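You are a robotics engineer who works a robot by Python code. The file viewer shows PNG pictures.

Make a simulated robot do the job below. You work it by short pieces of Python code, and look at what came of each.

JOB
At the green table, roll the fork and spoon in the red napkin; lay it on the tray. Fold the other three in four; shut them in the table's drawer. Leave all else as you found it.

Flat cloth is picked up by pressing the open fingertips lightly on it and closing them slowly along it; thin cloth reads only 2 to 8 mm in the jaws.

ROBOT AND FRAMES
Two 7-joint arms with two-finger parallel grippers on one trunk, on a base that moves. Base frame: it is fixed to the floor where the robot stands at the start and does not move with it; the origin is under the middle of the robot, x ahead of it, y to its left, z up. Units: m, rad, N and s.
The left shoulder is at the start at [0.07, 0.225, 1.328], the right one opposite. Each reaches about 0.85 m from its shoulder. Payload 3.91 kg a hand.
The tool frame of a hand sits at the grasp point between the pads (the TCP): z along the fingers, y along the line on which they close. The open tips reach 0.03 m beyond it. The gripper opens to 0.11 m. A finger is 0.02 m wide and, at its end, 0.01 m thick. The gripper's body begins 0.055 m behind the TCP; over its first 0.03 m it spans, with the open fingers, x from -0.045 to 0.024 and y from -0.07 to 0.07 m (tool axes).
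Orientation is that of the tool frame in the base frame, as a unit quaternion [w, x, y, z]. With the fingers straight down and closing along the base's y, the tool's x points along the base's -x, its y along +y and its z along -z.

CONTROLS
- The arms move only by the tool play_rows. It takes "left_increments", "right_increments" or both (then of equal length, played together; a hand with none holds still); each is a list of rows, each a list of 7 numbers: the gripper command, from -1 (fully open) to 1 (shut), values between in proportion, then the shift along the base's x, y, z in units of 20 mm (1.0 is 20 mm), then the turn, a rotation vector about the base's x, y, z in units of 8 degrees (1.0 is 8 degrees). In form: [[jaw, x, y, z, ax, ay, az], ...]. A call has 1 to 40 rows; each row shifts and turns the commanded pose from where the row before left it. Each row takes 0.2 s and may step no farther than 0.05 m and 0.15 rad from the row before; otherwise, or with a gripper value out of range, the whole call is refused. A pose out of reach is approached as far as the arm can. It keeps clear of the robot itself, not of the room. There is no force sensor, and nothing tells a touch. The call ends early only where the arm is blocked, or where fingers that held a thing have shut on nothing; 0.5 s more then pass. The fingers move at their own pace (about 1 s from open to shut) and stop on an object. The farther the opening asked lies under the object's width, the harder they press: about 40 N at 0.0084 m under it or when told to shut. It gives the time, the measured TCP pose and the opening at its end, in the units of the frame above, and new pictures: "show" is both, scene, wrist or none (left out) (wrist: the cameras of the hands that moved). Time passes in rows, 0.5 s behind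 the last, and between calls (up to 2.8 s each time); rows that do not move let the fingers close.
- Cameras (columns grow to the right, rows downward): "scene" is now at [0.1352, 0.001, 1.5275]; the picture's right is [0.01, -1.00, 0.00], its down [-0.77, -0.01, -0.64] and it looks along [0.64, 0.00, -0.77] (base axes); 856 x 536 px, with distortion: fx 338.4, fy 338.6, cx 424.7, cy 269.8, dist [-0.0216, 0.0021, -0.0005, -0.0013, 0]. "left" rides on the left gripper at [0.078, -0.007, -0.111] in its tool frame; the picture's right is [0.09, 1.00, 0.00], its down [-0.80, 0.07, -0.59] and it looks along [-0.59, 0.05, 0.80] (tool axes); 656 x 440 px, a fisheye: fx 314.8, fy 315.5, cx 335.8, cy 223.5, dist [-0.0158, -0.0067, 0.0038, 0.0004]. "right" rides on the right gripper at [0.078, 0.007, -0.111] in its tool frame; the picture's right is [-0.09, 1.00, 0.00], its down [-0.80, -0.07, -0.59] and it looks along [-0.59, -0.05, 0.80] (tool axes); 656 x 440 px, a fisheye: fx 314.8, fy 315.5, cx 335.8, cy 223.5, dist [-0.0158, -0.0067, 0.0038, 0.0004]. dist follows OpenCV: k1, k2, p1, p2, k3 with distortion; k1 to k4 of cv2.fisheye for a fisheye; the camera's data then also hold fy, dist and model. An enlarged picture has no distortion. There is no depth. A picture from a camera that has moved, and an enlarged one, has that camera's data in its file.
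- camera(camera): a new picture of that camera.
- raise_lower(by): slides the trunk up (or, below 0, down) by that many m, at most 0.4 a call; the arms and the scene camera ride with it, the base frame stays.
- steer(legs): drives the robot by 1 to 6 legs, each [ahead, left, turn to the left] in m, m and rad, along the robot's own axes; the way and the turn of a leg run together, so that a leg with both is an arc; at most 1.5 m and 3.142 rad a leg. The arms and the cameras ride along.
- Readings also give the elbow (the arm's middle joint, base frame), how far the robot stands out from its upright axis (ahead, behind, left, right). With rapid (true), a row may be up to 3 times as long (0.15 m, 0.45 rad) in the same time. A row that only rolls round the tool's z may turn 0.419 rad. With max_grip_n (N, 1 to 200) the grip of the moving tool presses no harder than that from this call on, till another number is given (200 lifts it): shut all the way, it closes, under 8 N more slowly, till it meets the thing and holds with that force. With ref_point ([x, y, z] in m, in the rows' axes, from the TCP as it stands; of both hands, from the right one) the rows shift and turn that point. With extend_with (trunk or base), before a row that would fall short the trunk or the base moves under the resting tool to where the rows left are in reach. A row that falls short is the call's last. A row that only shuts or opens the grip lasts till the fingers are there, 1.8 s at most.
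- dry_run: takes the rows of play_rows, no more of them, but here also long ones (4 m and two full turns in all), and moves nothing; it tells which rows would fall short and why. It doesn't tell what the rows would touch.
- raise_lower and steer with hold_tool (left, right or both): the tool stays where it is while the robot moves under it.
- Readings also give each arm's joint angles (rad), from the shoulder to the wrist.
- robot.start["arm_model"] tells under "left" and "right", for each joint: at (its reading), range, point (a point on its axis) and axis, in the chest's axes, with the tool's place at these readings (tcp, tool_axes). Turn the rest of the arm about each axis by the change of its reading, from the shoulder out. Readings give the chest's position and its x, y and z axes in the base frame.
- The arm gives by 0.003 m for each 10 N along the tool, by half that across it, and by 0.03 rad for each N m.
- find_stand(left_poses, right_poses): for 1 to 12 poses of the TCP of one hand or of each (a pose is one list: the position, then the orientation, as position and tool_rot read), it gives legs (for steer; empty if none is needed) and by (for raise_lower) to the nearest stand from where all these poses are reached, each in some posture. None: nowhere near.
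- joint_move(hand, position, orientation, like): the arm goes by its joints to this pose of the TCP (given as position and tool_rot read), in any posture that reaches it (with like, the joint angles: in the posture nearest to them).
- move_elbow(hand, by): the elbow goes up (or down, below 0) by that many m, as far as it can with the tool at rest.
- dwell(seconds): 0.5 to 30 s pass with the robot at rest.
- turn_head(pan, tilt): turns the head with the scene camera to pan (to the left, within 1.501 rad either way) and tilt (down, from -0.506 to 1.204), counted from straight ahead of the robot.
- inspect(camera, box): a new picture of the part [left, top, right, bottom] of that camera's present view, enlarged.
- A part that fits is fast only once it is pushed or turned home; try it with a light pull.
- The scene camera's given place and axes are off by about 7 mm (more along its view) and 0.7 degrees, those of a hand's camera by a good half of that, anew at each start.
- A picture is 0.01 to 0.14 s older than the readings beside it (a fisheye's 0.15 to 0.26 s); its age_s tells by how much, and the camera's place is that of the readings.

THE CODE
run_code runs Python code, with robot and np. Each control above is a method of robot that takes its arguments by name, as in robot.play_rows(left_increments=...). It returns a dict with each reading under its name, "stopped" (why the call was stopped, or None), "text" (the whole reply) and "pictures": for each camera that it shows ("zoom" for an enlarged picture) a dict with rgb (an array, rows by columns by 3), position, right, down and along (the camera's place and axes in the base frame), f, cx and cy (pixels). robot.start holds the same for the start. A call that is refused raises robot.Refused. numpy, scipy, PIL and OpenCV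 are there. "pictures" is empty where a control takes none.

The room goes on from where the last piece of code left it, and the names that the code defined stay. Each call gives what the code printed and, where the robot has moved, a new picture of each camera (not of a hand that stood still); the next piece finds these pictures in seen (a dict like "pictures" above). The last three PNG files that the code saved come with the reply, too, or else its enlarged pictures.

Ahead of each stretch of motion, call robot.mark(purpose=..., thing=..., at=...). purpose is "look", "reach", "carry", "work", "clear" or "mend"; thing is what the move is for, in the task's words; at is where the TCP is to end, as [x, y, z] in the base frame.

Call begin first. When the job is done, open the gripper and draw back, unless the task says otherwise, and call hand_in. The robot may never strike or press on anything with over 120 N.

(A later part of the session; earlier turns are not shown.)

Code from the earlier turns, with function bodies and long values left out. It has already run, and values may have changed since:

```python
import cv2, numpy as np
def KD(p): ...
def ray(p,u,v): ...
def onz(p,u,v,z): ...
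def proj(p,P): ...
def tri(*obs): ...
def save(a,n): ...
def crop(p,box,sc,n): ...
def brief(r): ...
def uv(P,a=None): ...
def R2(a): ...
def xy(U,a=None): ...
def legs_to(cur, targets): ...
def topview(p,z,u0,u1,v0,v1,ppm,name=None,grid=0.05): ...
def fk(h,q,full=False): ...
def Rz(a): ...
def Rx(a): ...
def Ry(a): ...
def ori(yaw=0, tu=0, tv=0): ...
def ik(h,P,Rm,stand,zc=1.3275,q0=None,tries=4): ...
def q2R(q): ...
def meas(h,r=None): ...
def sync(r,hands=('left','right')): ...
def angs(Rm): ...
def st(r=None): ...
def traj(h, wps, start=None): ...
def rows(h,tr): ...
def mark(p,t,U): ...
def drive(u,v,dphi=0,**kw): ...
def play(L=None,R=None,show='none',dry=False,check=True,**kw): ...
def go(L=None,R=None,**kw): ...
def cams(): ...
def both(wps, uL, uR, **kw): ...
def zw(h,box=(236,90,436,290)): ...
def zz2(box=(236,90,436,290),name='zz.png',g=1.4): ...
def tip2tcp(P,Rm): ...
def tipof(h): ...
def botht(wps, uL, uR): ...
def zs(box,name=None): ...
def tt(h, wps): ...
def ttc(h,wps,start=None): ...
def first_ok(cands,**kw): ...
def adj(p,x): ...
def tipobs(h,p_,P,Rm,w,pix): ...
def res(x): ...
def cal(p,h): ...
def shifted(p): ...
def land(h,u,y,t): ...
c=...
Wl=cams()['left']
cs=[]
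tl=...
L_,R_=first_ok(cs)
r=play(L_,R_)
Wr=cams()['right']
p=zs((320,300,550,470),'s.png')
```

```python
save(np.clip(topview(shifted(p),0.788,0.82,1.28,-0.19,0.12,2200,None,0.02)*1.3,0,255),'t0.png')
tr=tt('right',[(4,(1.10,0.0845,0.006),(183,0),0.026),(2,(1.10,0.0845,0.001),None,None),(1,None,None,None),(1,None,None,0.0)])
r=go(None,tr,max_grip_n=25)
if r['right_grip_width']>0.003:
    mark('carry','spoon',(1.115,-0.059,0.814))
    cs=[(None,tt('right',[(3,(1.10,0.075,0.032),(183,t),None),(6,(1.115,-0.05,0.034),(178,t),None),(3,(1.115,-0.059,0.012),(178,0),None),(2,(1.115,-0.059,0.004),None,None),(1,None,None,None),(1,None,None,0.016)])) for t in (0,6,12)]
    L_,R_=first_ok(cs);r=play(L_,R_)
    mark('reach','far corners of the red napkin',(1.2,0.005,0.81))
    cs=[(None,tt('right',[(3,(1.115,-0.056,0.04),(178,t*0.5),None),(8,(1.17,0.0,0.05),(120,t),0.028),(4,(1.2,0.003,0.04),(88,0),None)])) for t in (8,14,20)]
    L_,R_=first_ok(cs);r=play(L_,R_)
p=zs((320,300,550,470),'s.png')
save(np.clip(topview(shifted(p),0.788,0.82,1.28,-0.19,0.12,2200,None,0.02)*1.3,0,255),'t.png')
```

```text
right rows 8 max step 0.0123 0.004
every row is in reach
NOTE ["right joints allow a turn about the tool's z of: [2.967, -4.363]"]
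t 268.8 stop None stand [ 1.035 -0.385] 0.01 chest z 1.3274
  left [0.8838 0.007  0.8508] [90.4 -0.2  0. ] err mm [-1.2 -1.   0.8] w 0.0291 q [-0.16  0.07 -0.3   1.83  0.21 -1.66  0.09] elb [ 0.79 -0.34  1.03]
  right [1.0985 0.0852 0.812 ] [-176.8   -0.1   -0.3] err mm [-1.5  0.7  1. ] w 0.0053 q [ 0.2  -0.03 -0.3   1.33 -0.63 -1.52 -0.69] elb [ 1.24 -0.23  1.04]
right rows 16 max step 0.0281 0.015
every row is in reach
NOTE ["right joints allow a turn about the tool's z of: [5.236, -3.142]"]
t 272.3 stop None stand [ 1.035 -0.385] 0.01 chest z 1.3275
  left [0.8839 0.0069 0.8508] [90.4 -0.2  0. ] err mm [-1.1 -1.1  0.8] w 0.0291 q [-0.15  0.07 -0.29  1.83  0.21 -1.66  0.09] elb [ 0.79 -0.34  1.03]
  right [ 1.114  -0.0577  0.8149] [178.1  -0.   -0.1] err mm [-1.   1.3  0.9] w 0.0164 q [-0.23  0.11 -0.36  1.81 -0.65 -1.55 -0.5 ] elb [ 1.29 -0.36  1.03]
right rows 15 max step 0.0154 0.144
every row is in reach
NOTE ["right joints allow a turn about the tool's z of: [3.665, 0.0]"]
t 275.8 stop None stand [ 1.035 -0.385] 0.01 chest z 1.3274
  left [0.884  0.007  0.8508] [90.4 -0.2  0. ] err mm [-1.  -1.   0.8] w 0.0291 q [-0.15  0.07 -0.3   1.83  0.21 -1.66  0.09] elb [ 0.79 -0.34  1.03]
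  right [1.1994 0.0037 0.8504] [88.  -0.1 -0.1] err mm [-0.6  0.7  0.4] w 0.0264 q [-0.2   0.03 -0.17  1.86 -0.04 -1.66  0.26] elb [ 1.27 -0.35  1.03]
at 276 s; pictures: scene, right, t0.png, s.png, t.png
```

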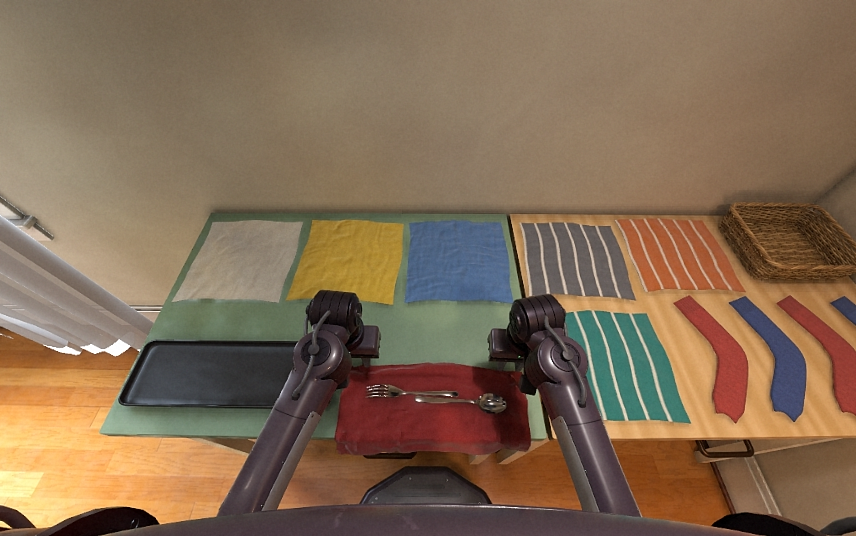

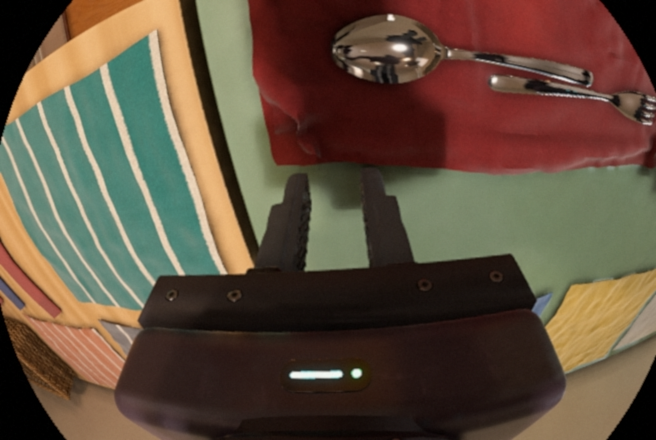

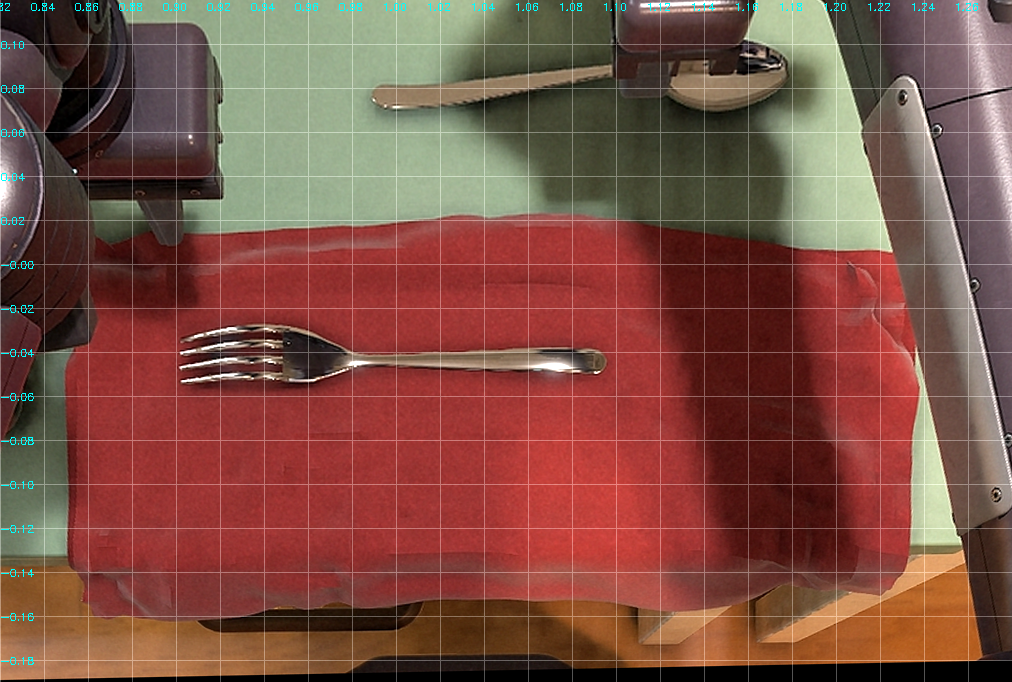

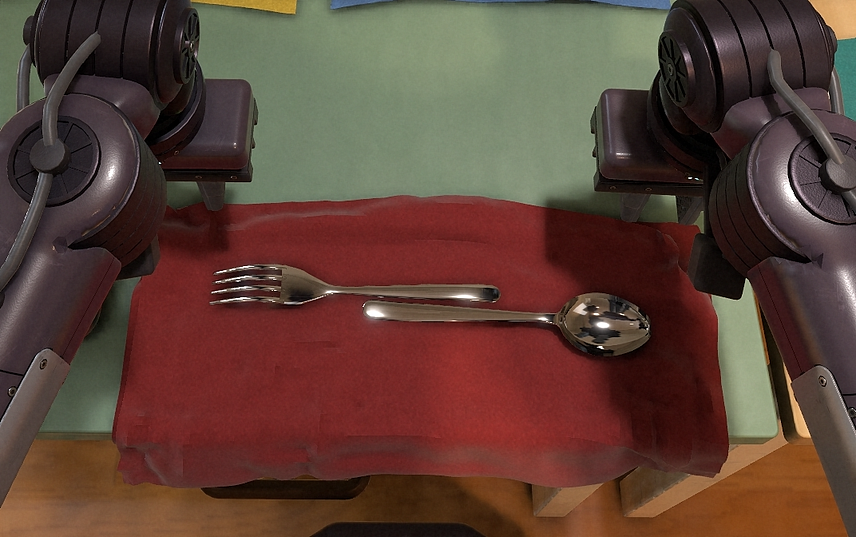

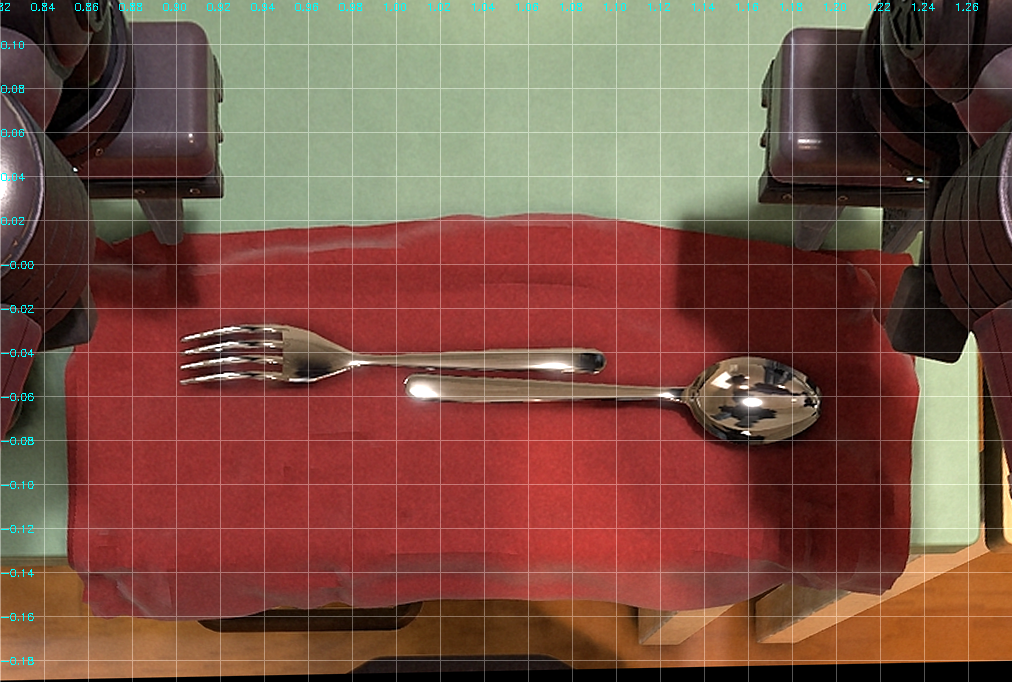

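```python
zl=cal(robot.inspect(camera='left',box=[230,60,430,260])['pictures']['zoom'],'left')
zr=cal(robot.inspect(camera='right',box=[230,60,430,260])['pictures']['zoom'],'right')
a=topview(zl,0.784,0.835,0.945,-0.035,0.035,6000,None,0.01);b=topview(zr,0.784,1.145,1.255,-0.04,0.03,6000,None,0.01)
b=cv2.resize(b,(b.shape[1],a.shape[0]))
save(np.clip(np.hstack([a,b])*1.9,0,255),'t.png')
save(np.clip(np.hstack([zl['rgb'],zr['rgb']])*1.9,0,255),'zz.png')
```

```text
at 276 s; pictures: t.png, zz.png
```

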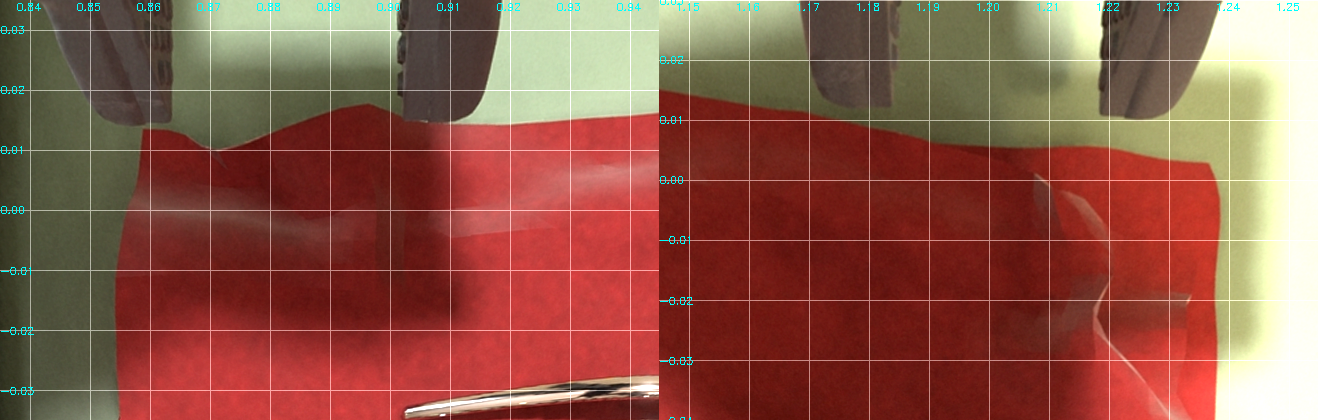

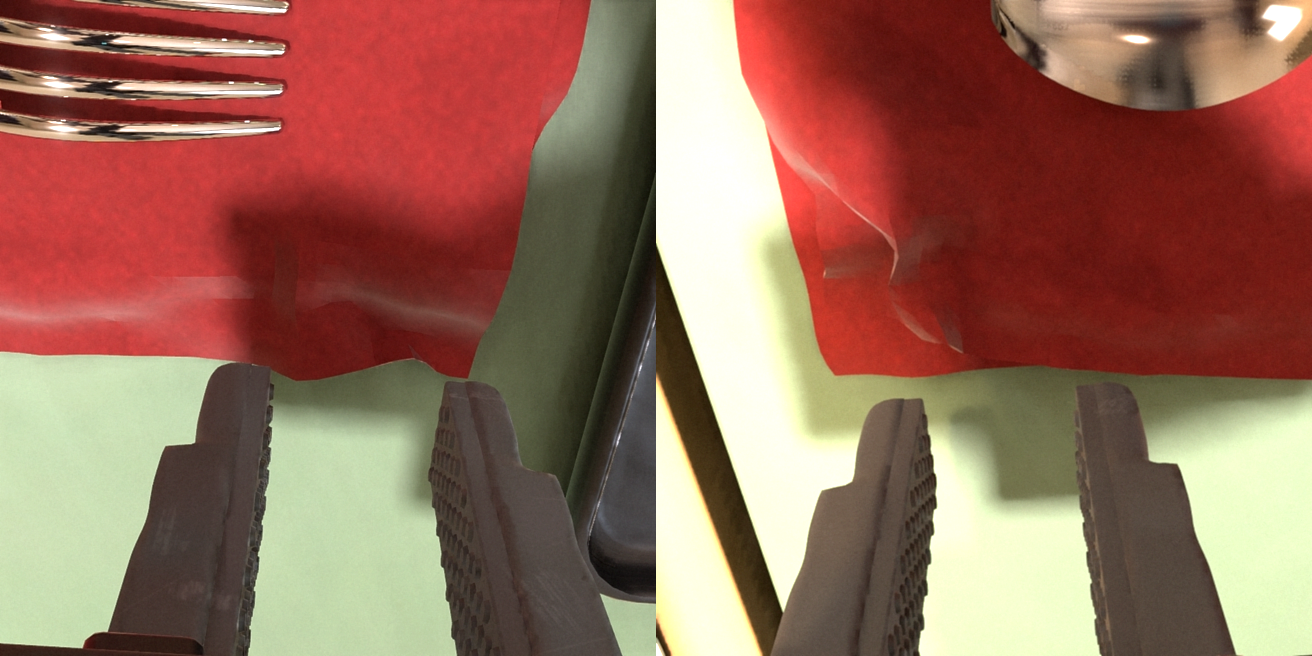

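```python
mark('work','pinch the red napkin corners',(0.898,0.006,0.81))
tl=tt('left',[(3,(0.888,0.006,0.012),(90,0),0.0275),(3,(0.888,0.006,-0.0003),None,None),(1,None,None,None),(6,(0.897,0.006,-0.0003),None,0.0),(3,None,None,None)])
tr=tt('right',[(3,(1.185,0.0,0.012),(86,0),0.0275),(3,(1.185,0.0,-0.0003),None,None),(1,None,None,None),(6,(1.176,0.0006,-0.0003),None,0.0),(3,None,None,None)])
r=go(tl,tr,max_grip_n=40)
zz2(g=1.8)
```

```text
left rows 16 max step 0.0114 0.0
right rows 16 max step 0.0135 0.012
every row is in reach
NOTE ["left joints allow a turn about the tool's z of: [4.538, -4.014]", "right joints allow a turn about the tool's z of: [3.84, -4.538]"]
t 280.3 stop None stand [ 1.035 -0.385] 0.01 chest z 1.3275
  left [0.8958 0.005  0.8115] [89.9 -0.1 -0.2] err mm [-1.2 -1.   1.8] w 0.0018 q [-0.15  0.04 -0.31  1.71  0.2  -1.55  0.1 ] elb [ 0.8  -0.34  1.03]
  right [1.1748 0.002  0.8116] [86.1 -0.2 -0.1] err mm [-1.2  1.4  1.9] w 0.0016 q [-0.18  0.05 -0.26  1.74  0.   -1.56  0.34] elb [ 1.27 -0.35  1.03]
at 280 s; pictures: scene, right, left, zz.png
```

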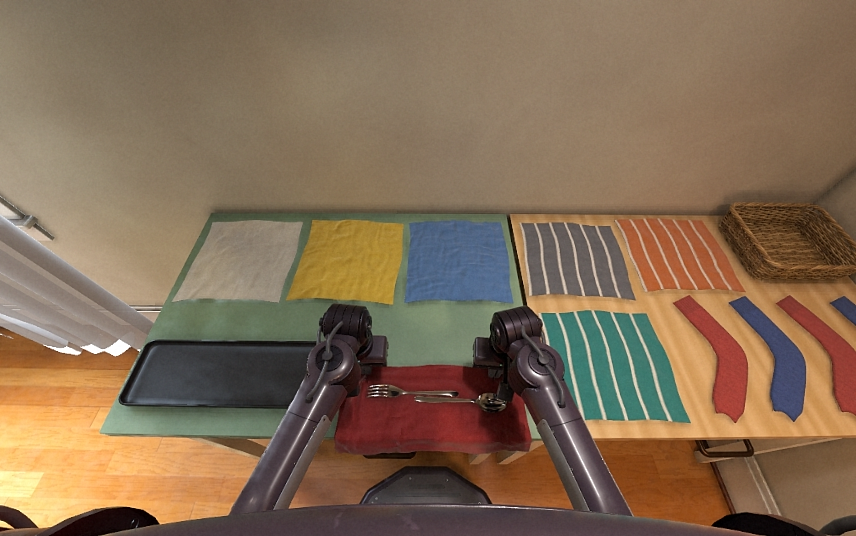

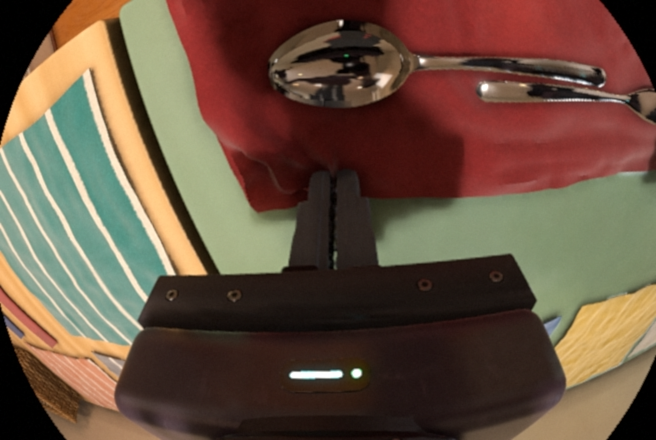

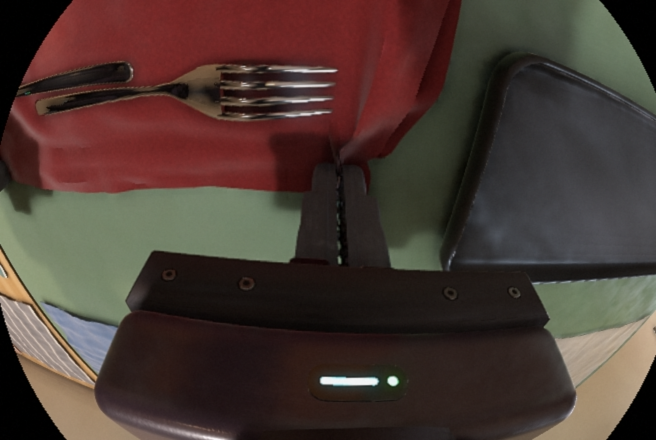

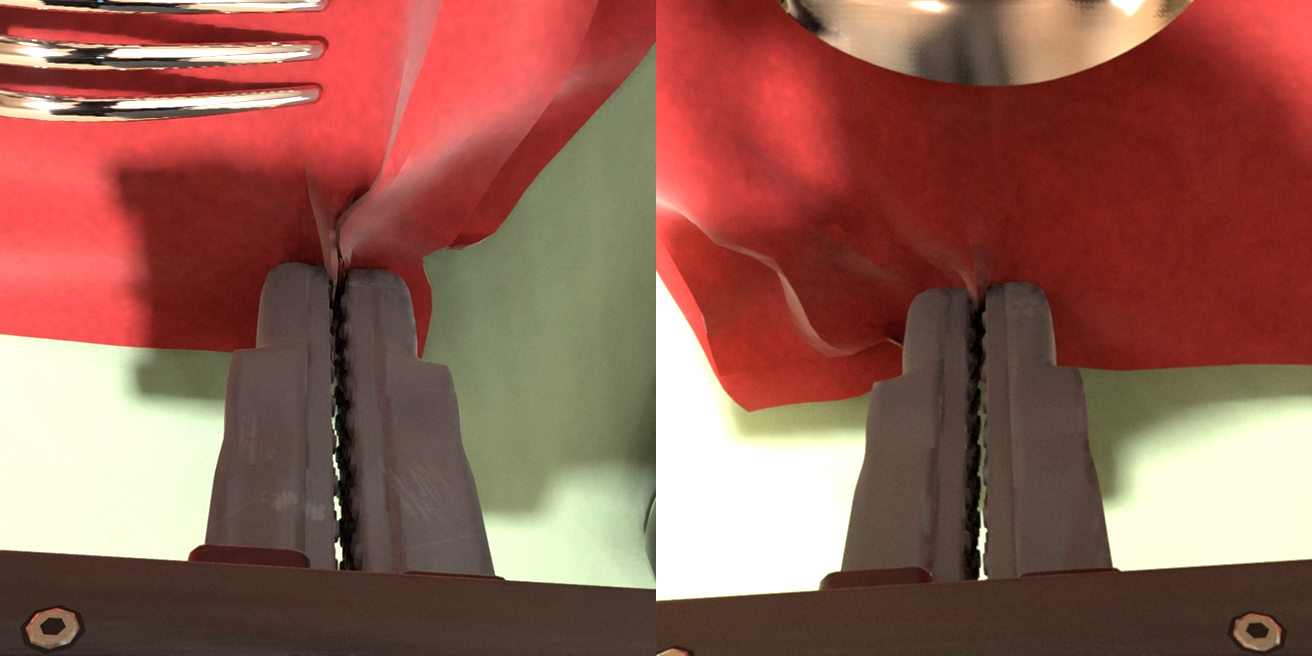

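```python
mark('work','roll the red napkin over the cutlery',(0.892,0.0,0.82))
tl=tt('left',[(2,(0.896,0.010,0.004),(90,0),None),(7,(0.894,0.082,0.005),(90,0),None),(4,(0.892,0.066,0.026),(90,26),None),(3,(0.891,0.05,0.036),(90,46),None)])
tr=tt('right',[(2,(1.177,0.005,0.004),(87,0),None),(7,(1.179,0.084,0.005),(90,0),None),(4,(1.181,0.066,0.03),(90,26),None),(3,(1.182,0.046,0.042),(90,46),None)])
r=go(tl,tr)
p=zs((320,300,550,444),'s.png')
```

```text
left rows 16 max step 0.0146 0.116
right rows 16 max step 0.016 0.116
every row is in reach
NOTE ["left joints allow a turn about the tool's z of: [5.061, -1.396]", "right joints allow a turn about the tool's z of: [2.094, -5.061]"]
t 284.1 stop None stand [ 1.035 -0.385] 0.01 chest z 1.3268
  left [0.892  0.0283 0.8382] [90.1 45.9 -0.6] err mm [ 1.  -0.1  1.4] w 0.0018 q [-0.38  0.35 -0.57  1.88  0.49 -0.64  0.22] elb [ 0.72 -0.41  1.06]
  right [1.1784 0.0266 0.8437] [90.1 45.7  0.5] err mm [-3.6  2.2  0.9] w 0.0016 q [-0.29  0.52 -0.73  1.91  0.58 -0.71  0.38] elb [ 1.4  -0.37  1.07]
at 284 s; pictures: scene, right, left, s.png
```

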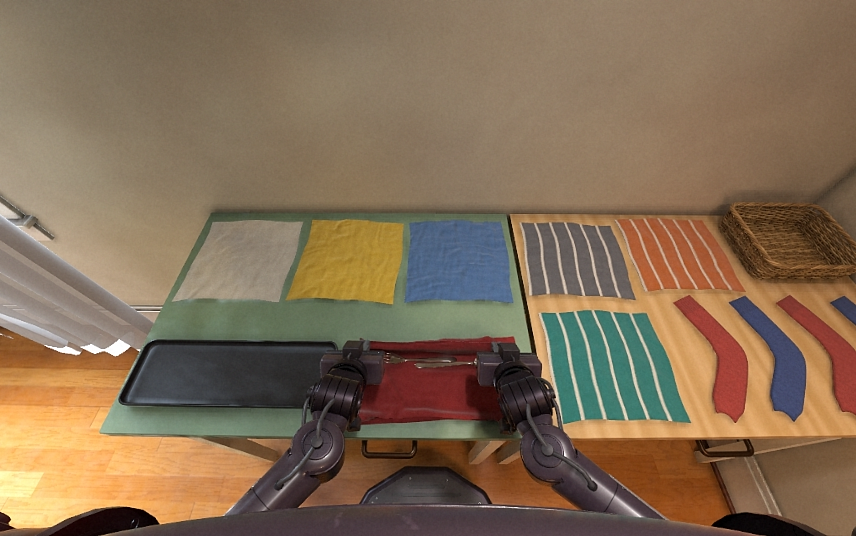

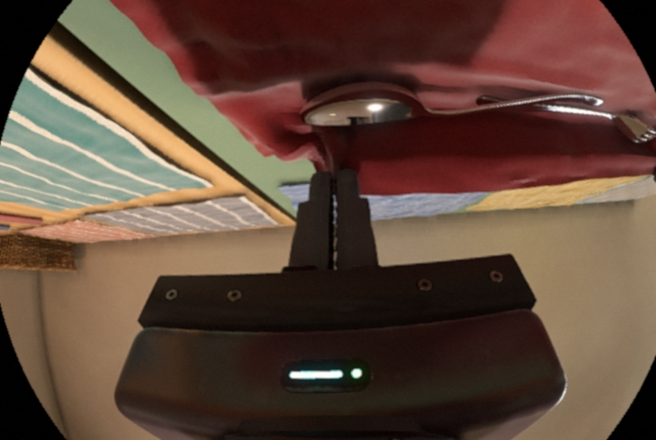

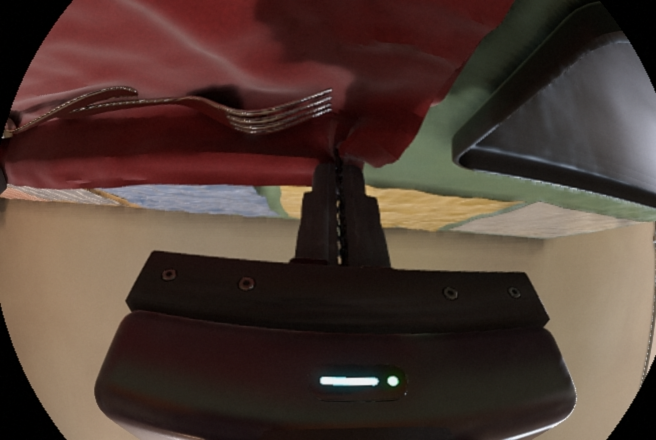

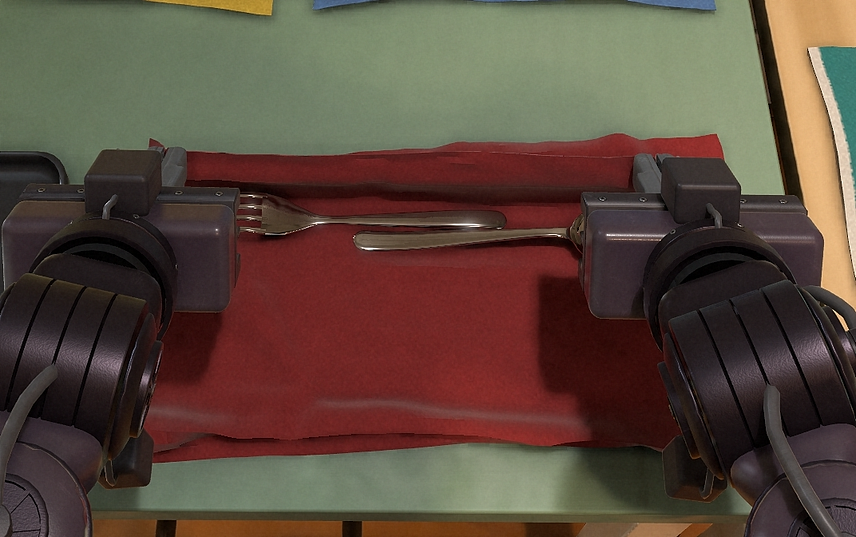

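```python
tl=tt('left',[(3,(0.892,0.036,0.034),(90,58),None),(3,(0.893,0.026,0.024),(90,60),None)])
tr=tt('right',[(3,(1.179,0.022,0.04),(90,58),None),(3,(1.177,0.004,0.026),(90,60),None)])
r=go(tl,tr)
p=zs((320,300,550,444),'s0.png')
mark('mend','lower layer of the red napkin',(1.21,0.075,0.85))
tr=tt('right',[(2,(1.175,0.002,0.026),(90,60),0.022),(2,None,None,None),(3,(1.177,-0.014,0.05),(90,50),None),(8,(1.205,0.07,0.05),(90,2),0.0275)])
r=go(None,tr)
p=zs((320,300,550,444),'s.png')
zr=cal(robot.inspect(camera='right',box=[230,20,470,260])['pictures']['zoom'],'right');save(np.clip(zr['rgb']*1.8,0,255),'zz.png')
```

```text
left rows 6 max step 0.0071 0.07
right rows 6 max step 0.0106 0.07
every row is in reach
NOTE ["left joints allow a turn about the tool's z of: [3.665, -2.269]", "right joints allow a turn about the tool's z of: [3.142, -3.665]"]
t 285.5 stop None stand [ 1.035 -0.385] 0.01 chest z 1.3268
  left [ 0.8933 -0.0004  0.8202] [90.2 59.6 -0.2] err mm [ 0.3 -0.4  1.2] w 0.0018 q [-0.46  0.35 -0.65  1.76  0.63 -0.22  0.24] elb [ 0.72 -0.43  1.06]
  right [ 1.1755 -0.0201  0.8222] [90.  60.   0.3] err mm [-1.5  1.9  1.2] w 0.0016 q [-0.39  0.5  -0.86  1.78  0.82 -0.26  0.35] elb [ 1.39 -0.4   1.07]
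right rows 15 max step 0.0251 0.105
every row is in reach
NOTE ["right joints allow a turn about the tool's z of: [3.84, 0.0]"]
t 290.0 stop None stand [ 1.035 -0.385] 0.01 chest z 1.3267
  left [ 0.8922 -0.001   0.8202] [90.3 59.5 -0. ] err mm [-0.8 -1.   1.2] w 0.0018 q [-0.46  0.36 -0.65  1.77  0.63 -0.22  0.24] elb [ 0.72 -0.43  1.06]
  right [1.2043 0.0695 0.8609] [90.1  1.8 -0.1] err mm [-0.7  0.6  0.9] w 0.0286 q [-0.01  0.   -0.13  1.7  -0.04 -1.66  0.18] elb [ 1.26 -0.29  1.03]
at 290 s; pictures: scene, right, left, s0.png, s.png, zz.png
```

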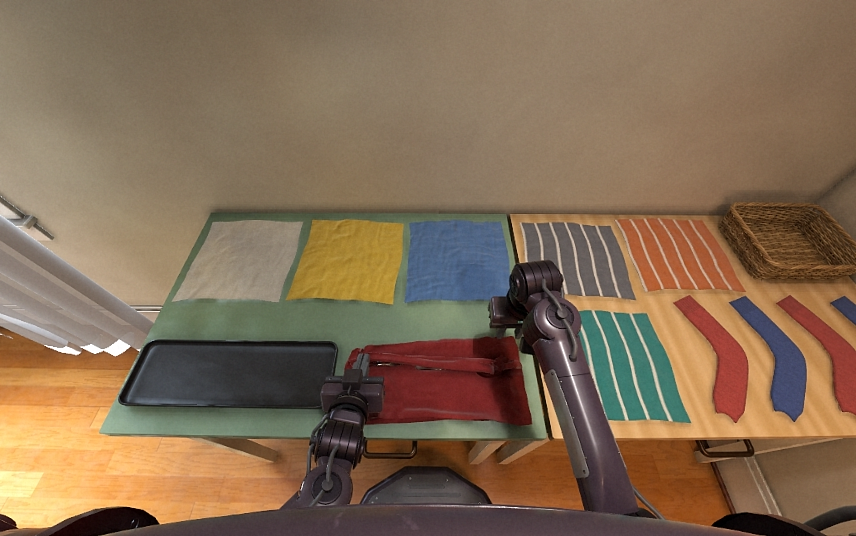

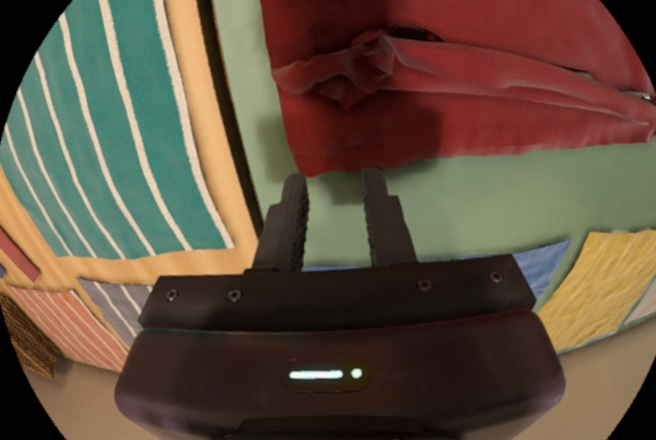

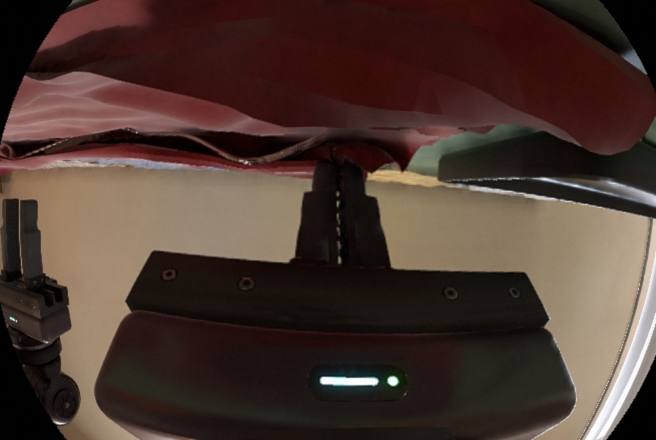

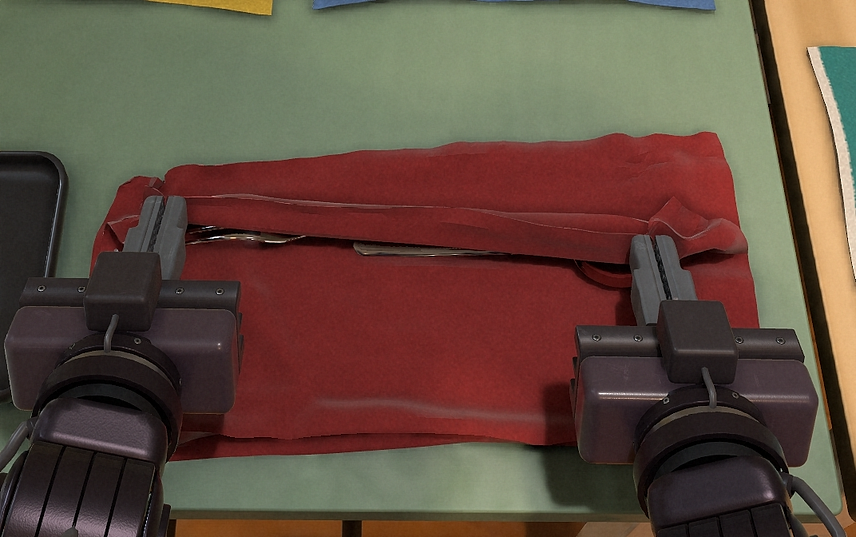

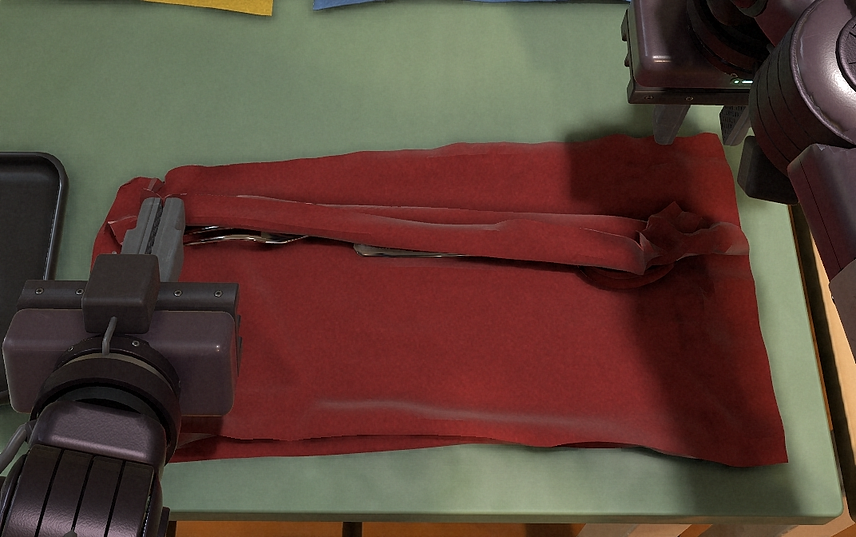

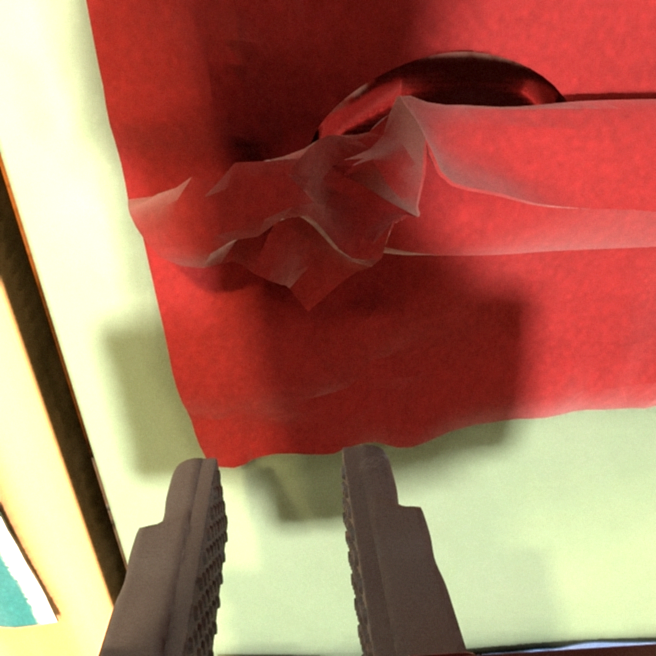

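```python
a=zs((335,330,405,374));
zr2=robot.inspect(camera='right',box=[500,50,656,200])['pictures']['zoom']
zl2=robot.inspect(camera='left',box=[200,90,450,220])['pictures']['zoom']
save(np.clip(a['rgb']*1.7,0,255),'s.png');save(np.clip(np.hstack([zl2['rgb'],zr2['rgb']])*1.8,0,255),'zz.png')
save(np.clip(topview(shifted(p),0.784,0.82,1.28,-0.14,0.12,2400,None,0.02)*1.4,0,255),'t.png')
```

```text
at 290 s; pictures: s.png, zz.png, t.png
```

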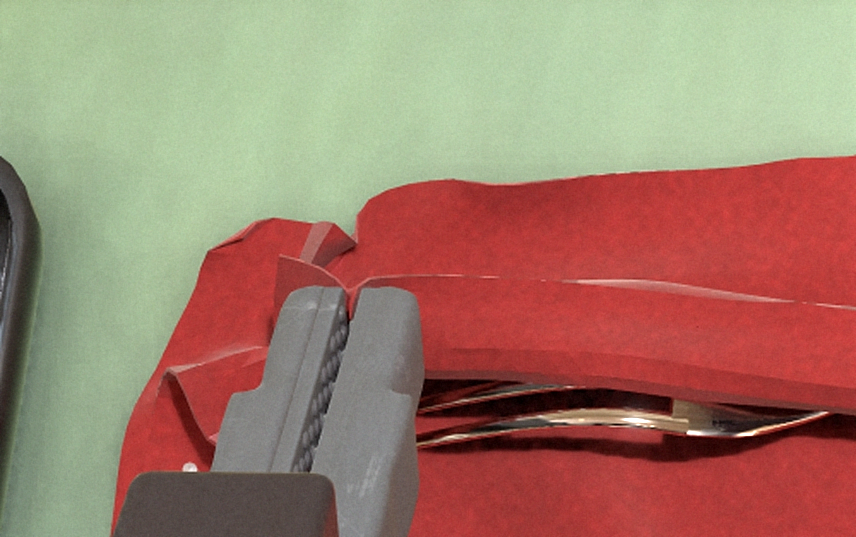

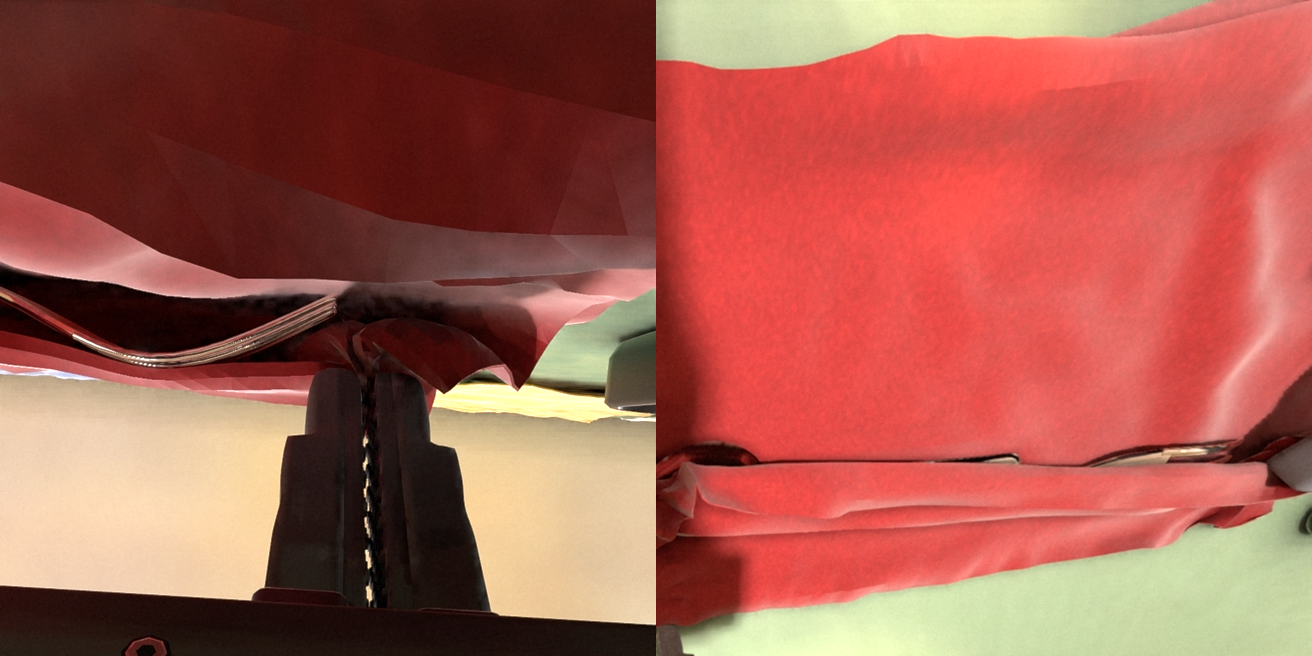

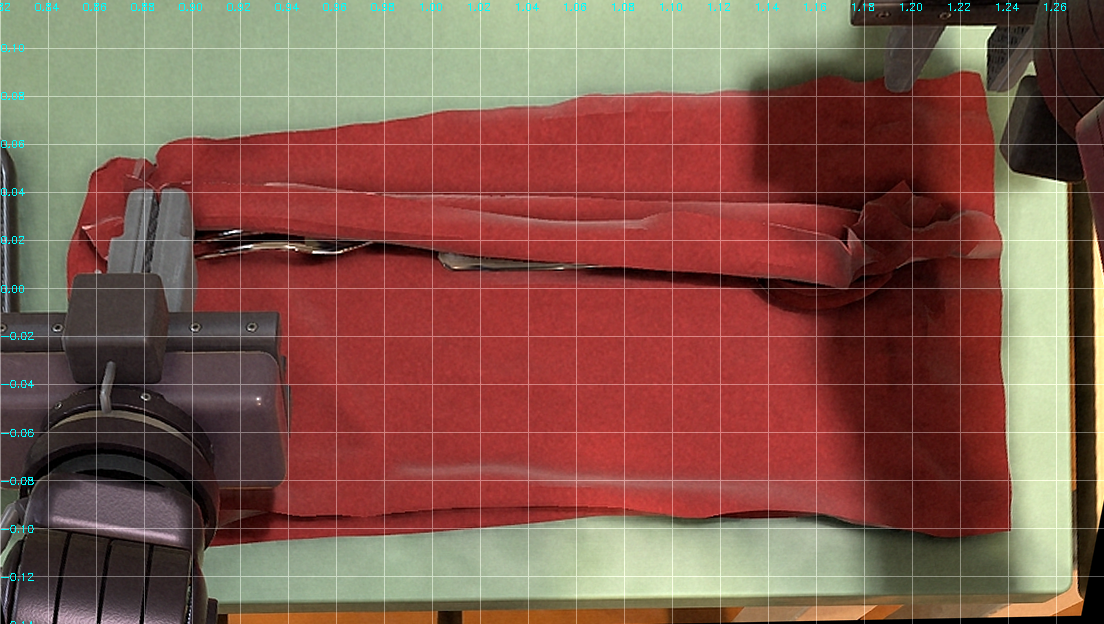

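```python
tl=tt('left',[(3,(0.889,0.013,0.017),(90,58),None),(2,None,None,0.022),(2,None,None,None),(3,(0.889,-0.003,0.045),(90,48),None),(8,(0.915,0.05,0.045),(92,2),0.0275)])
r=go(tl,None)
zl=cal(robot.inspect(camera='left',box=[200,20,440,260])['pictures']['zoom'],'left');save(np.clip(zl['rgb']*1.8,0,255),'zz.png')
save(np.clip(topview(zl,0.783,0.84,0.99,-0.01,0.09,6000,None,0.01)*1.8,0,255),'t.png')
```

```text
left rows 18 max step 0.0187 0.1
every row is in reach
NOTE ["left joints allow a turn about the tool's z of: [0.349, -3.665]"]
t 294.6 stop None stand [ 1.035 -0.385] 0.01 chest z 1.3268
  left [0.9136 0.0471 0.8561] [92.   1.9  0. ] err mm [-1.4 -1.8  1.1] w 0.0278 q [-0.01  0.05 -0.4   1.71  0.36 -1.66  0.07] elb [ 0.8  -0.3   1.03]
  right [1.2044 0.0689 0.861 ] [90.1  1.9 -0.1] err mm [-0.6 -0.   1. ] w 0.0286 q [-0.01  0.   -0.13  1.71 -0.04 -1.66  0.18] elb [ 1.26 -0.3   1.03]
at 295 s; pictures: scene, left, zz.png, t.png
```

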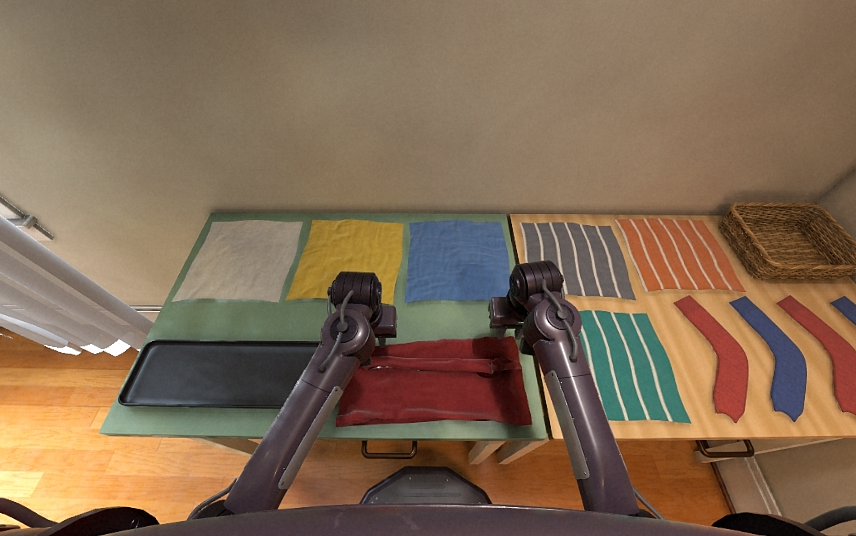

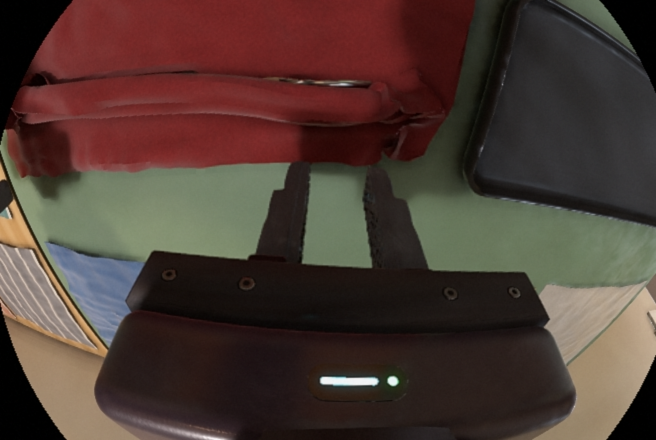

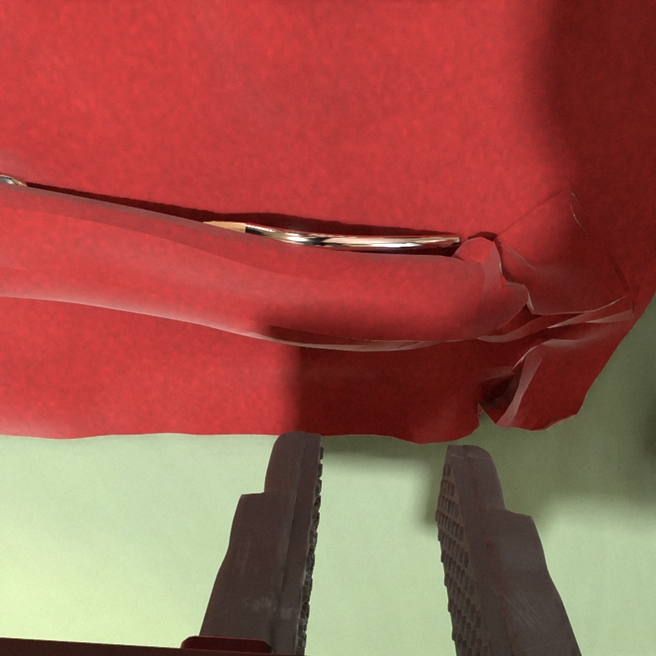

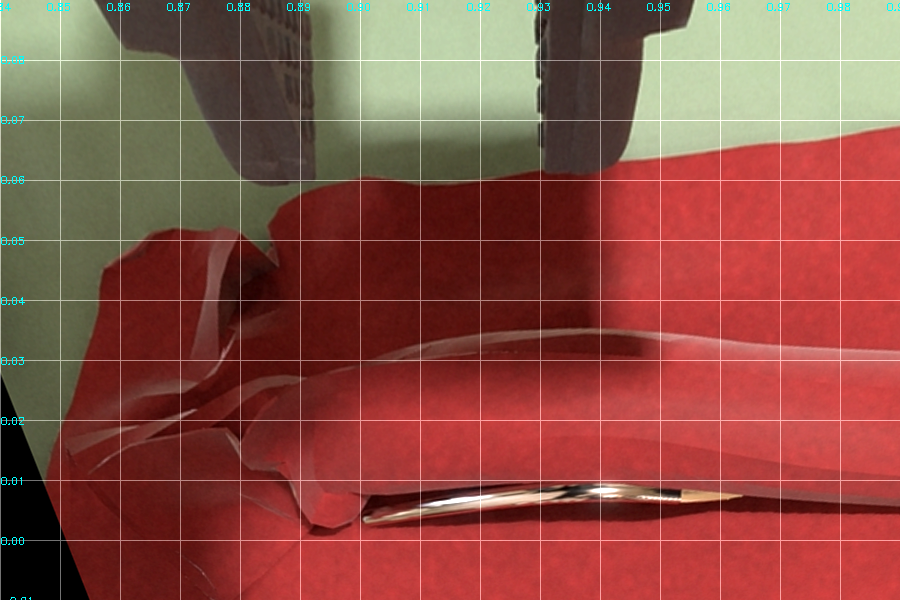

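```python
tl=tt('left',[(3,(0.913,0.054,0.012),(93,0),0.0275),(3,(0.913,0.054,-0.001),None,None),(1,None,None,None),(6,(0.922,0.0545,-0.001),None,0.0),(3,None,None,None)])
tr=tt('right',[(3,(1.206,0.079,0.012),(93,0),0.0275),(3,(1.206,0.079,-0.001),None,None),(1,None,None,None),(6,(1.197,0.0785,-0.001),None,0.0),(3,None,None,None)])
r=go(tl,tr,max_grip_n=40)
if min(r['left_grip_width'],r['right_grip_width'])>0.001:
    mark('work','roll the red napkin over the cutlery',(0.92,-0.01,0.825))
    tl=tt('left',[(3,(0.921,0.048,0.016),(92,14),None),(4,(0.919,0.030,0.031),(90,44),None),(3,(0.918,0.012,0.031),(90,62),None)])
    tr=tt('right',[(3,(1.198,0.066,0.024),(92,14),None),(4,(1.2,0.030,0.041),(90,44),None),(3,(1.2,-0.003,0.03),(90,62),None)])
    r=go(tl,tr)
p=zs((320,300,550,444),'s.png')
```

```text
left rows 16 max step 0.0138 0.013
right rows 16 max step 0.0166 0.021
every row is in reach
NOTE ["left joints allow a turn about the tool's z of: [5.236, -1.745]", "right joints allow a turn about the tool's z of: [2.793, -4.887]"]
t 298.9 stop None stand [ 1.035 -0.385] 0.01 chest z 1.3268
  left [0.9204 0.0534 0.8112] [92.9 -0.1  0.1] err mm [-1.6 -1.1  2.2] w 0.0016 q [ 0.02 -0.01 -0.37  1.53  0.35 -1.56  0.06] elb [ 0.82 -0.29  1.03]
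  right [1.1965 0.0796 0.8111] [92.9  0.1 -0.1] err mm [-0.5  1.1  2.1] w 0.0016 q [ 0.05 -0.   -0.15  1.51 -0.05 -1.55  0.15] elb [ 1.26 -0.28  1.03]
left rows 10 max step 0.0088 0.131
right rows 10 max step 0.0159 0.131
every row is in reach
NOTE ["left joints allow a turn about the tool's z of: [3.665, -2.618]", "right joints allow a turn about the tool's z of: [3.142, -3.665]"]
t 301.6 stop None stand [ 1.035 -0.385] 0.01 chest z 1.3273
  left [ 0.9166 -0.0156  0.8258] [90.  62.   0.1] err mm [-1.4 -1.1  0.7] w 0.0016 q [-0.44  0.35 -0.76  1.75  0.75 -0.17  0.22] elb [ 0.72 -0.43  1.06]
  right [ 1.1992 -0.0292  0.825 ] [90.2 62.   0.1] err mm [-0.8  0.3  0.9] w 0.0016 q [-0.55  0.45 -0.66  1.81  0.7  -0.14  0.3 ] elb [ 1.38 -0.44  1.08]
at 302 s; pictures: scene, right, left, s.png
```

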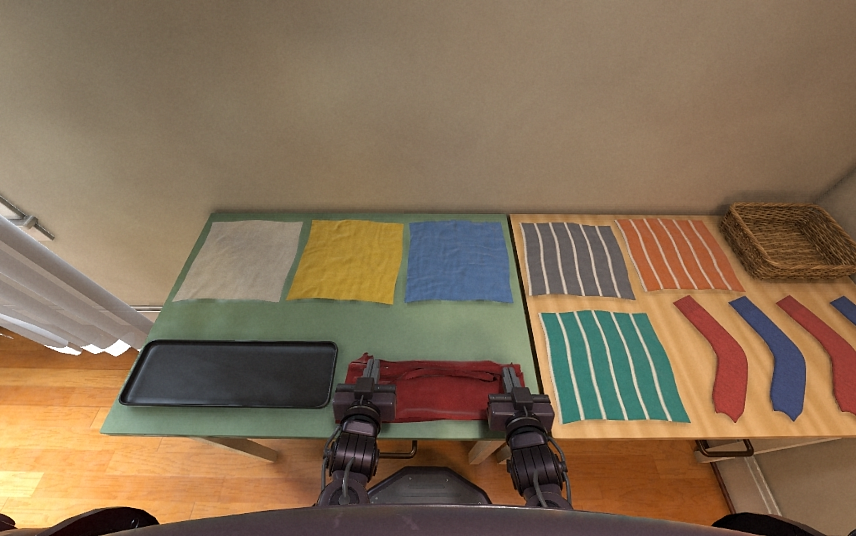

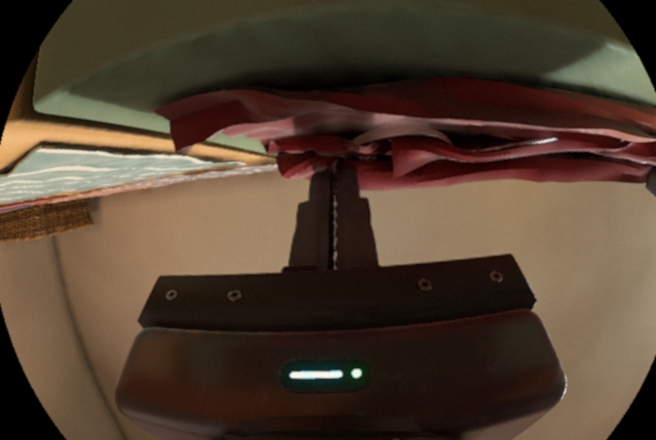

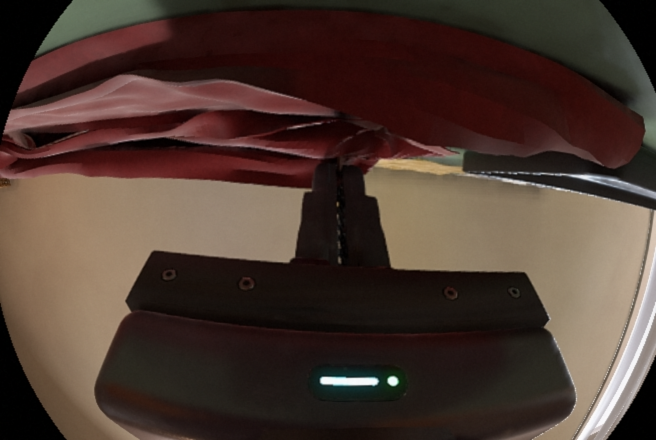

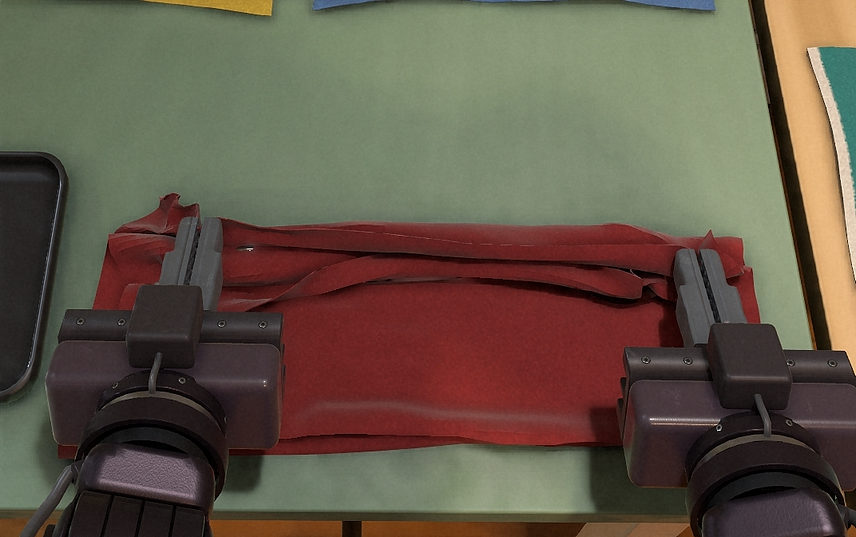

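```python
st()
import inspect as _i
```

```text
t 301.6 stop None stand [ 1.035 -0.385] 0.01 chest z 1.3273
  left [ 0.9166 -0.0156  0.8258] [90.  62.   0.1] err mm [-1.4 -1.1  0.7] w 0.0016 q [-0.44  0.35 -0.76  1.75  0.75 -0.17  0.22] elb [ 0.72 -0.43  1.06]
  right [ 1.1992 -0.0292  0.825 ] [90.2 62.   0.1] err mm [-0.8  0.3  0.9] w 0.0016 q [-0.55  0.45 -0.66  1.81  0.7  -0.14  0.3 ] elb [ 1.38 -0.44  1.08]
at 302 s; pictures: none, as the robot has not moved
```

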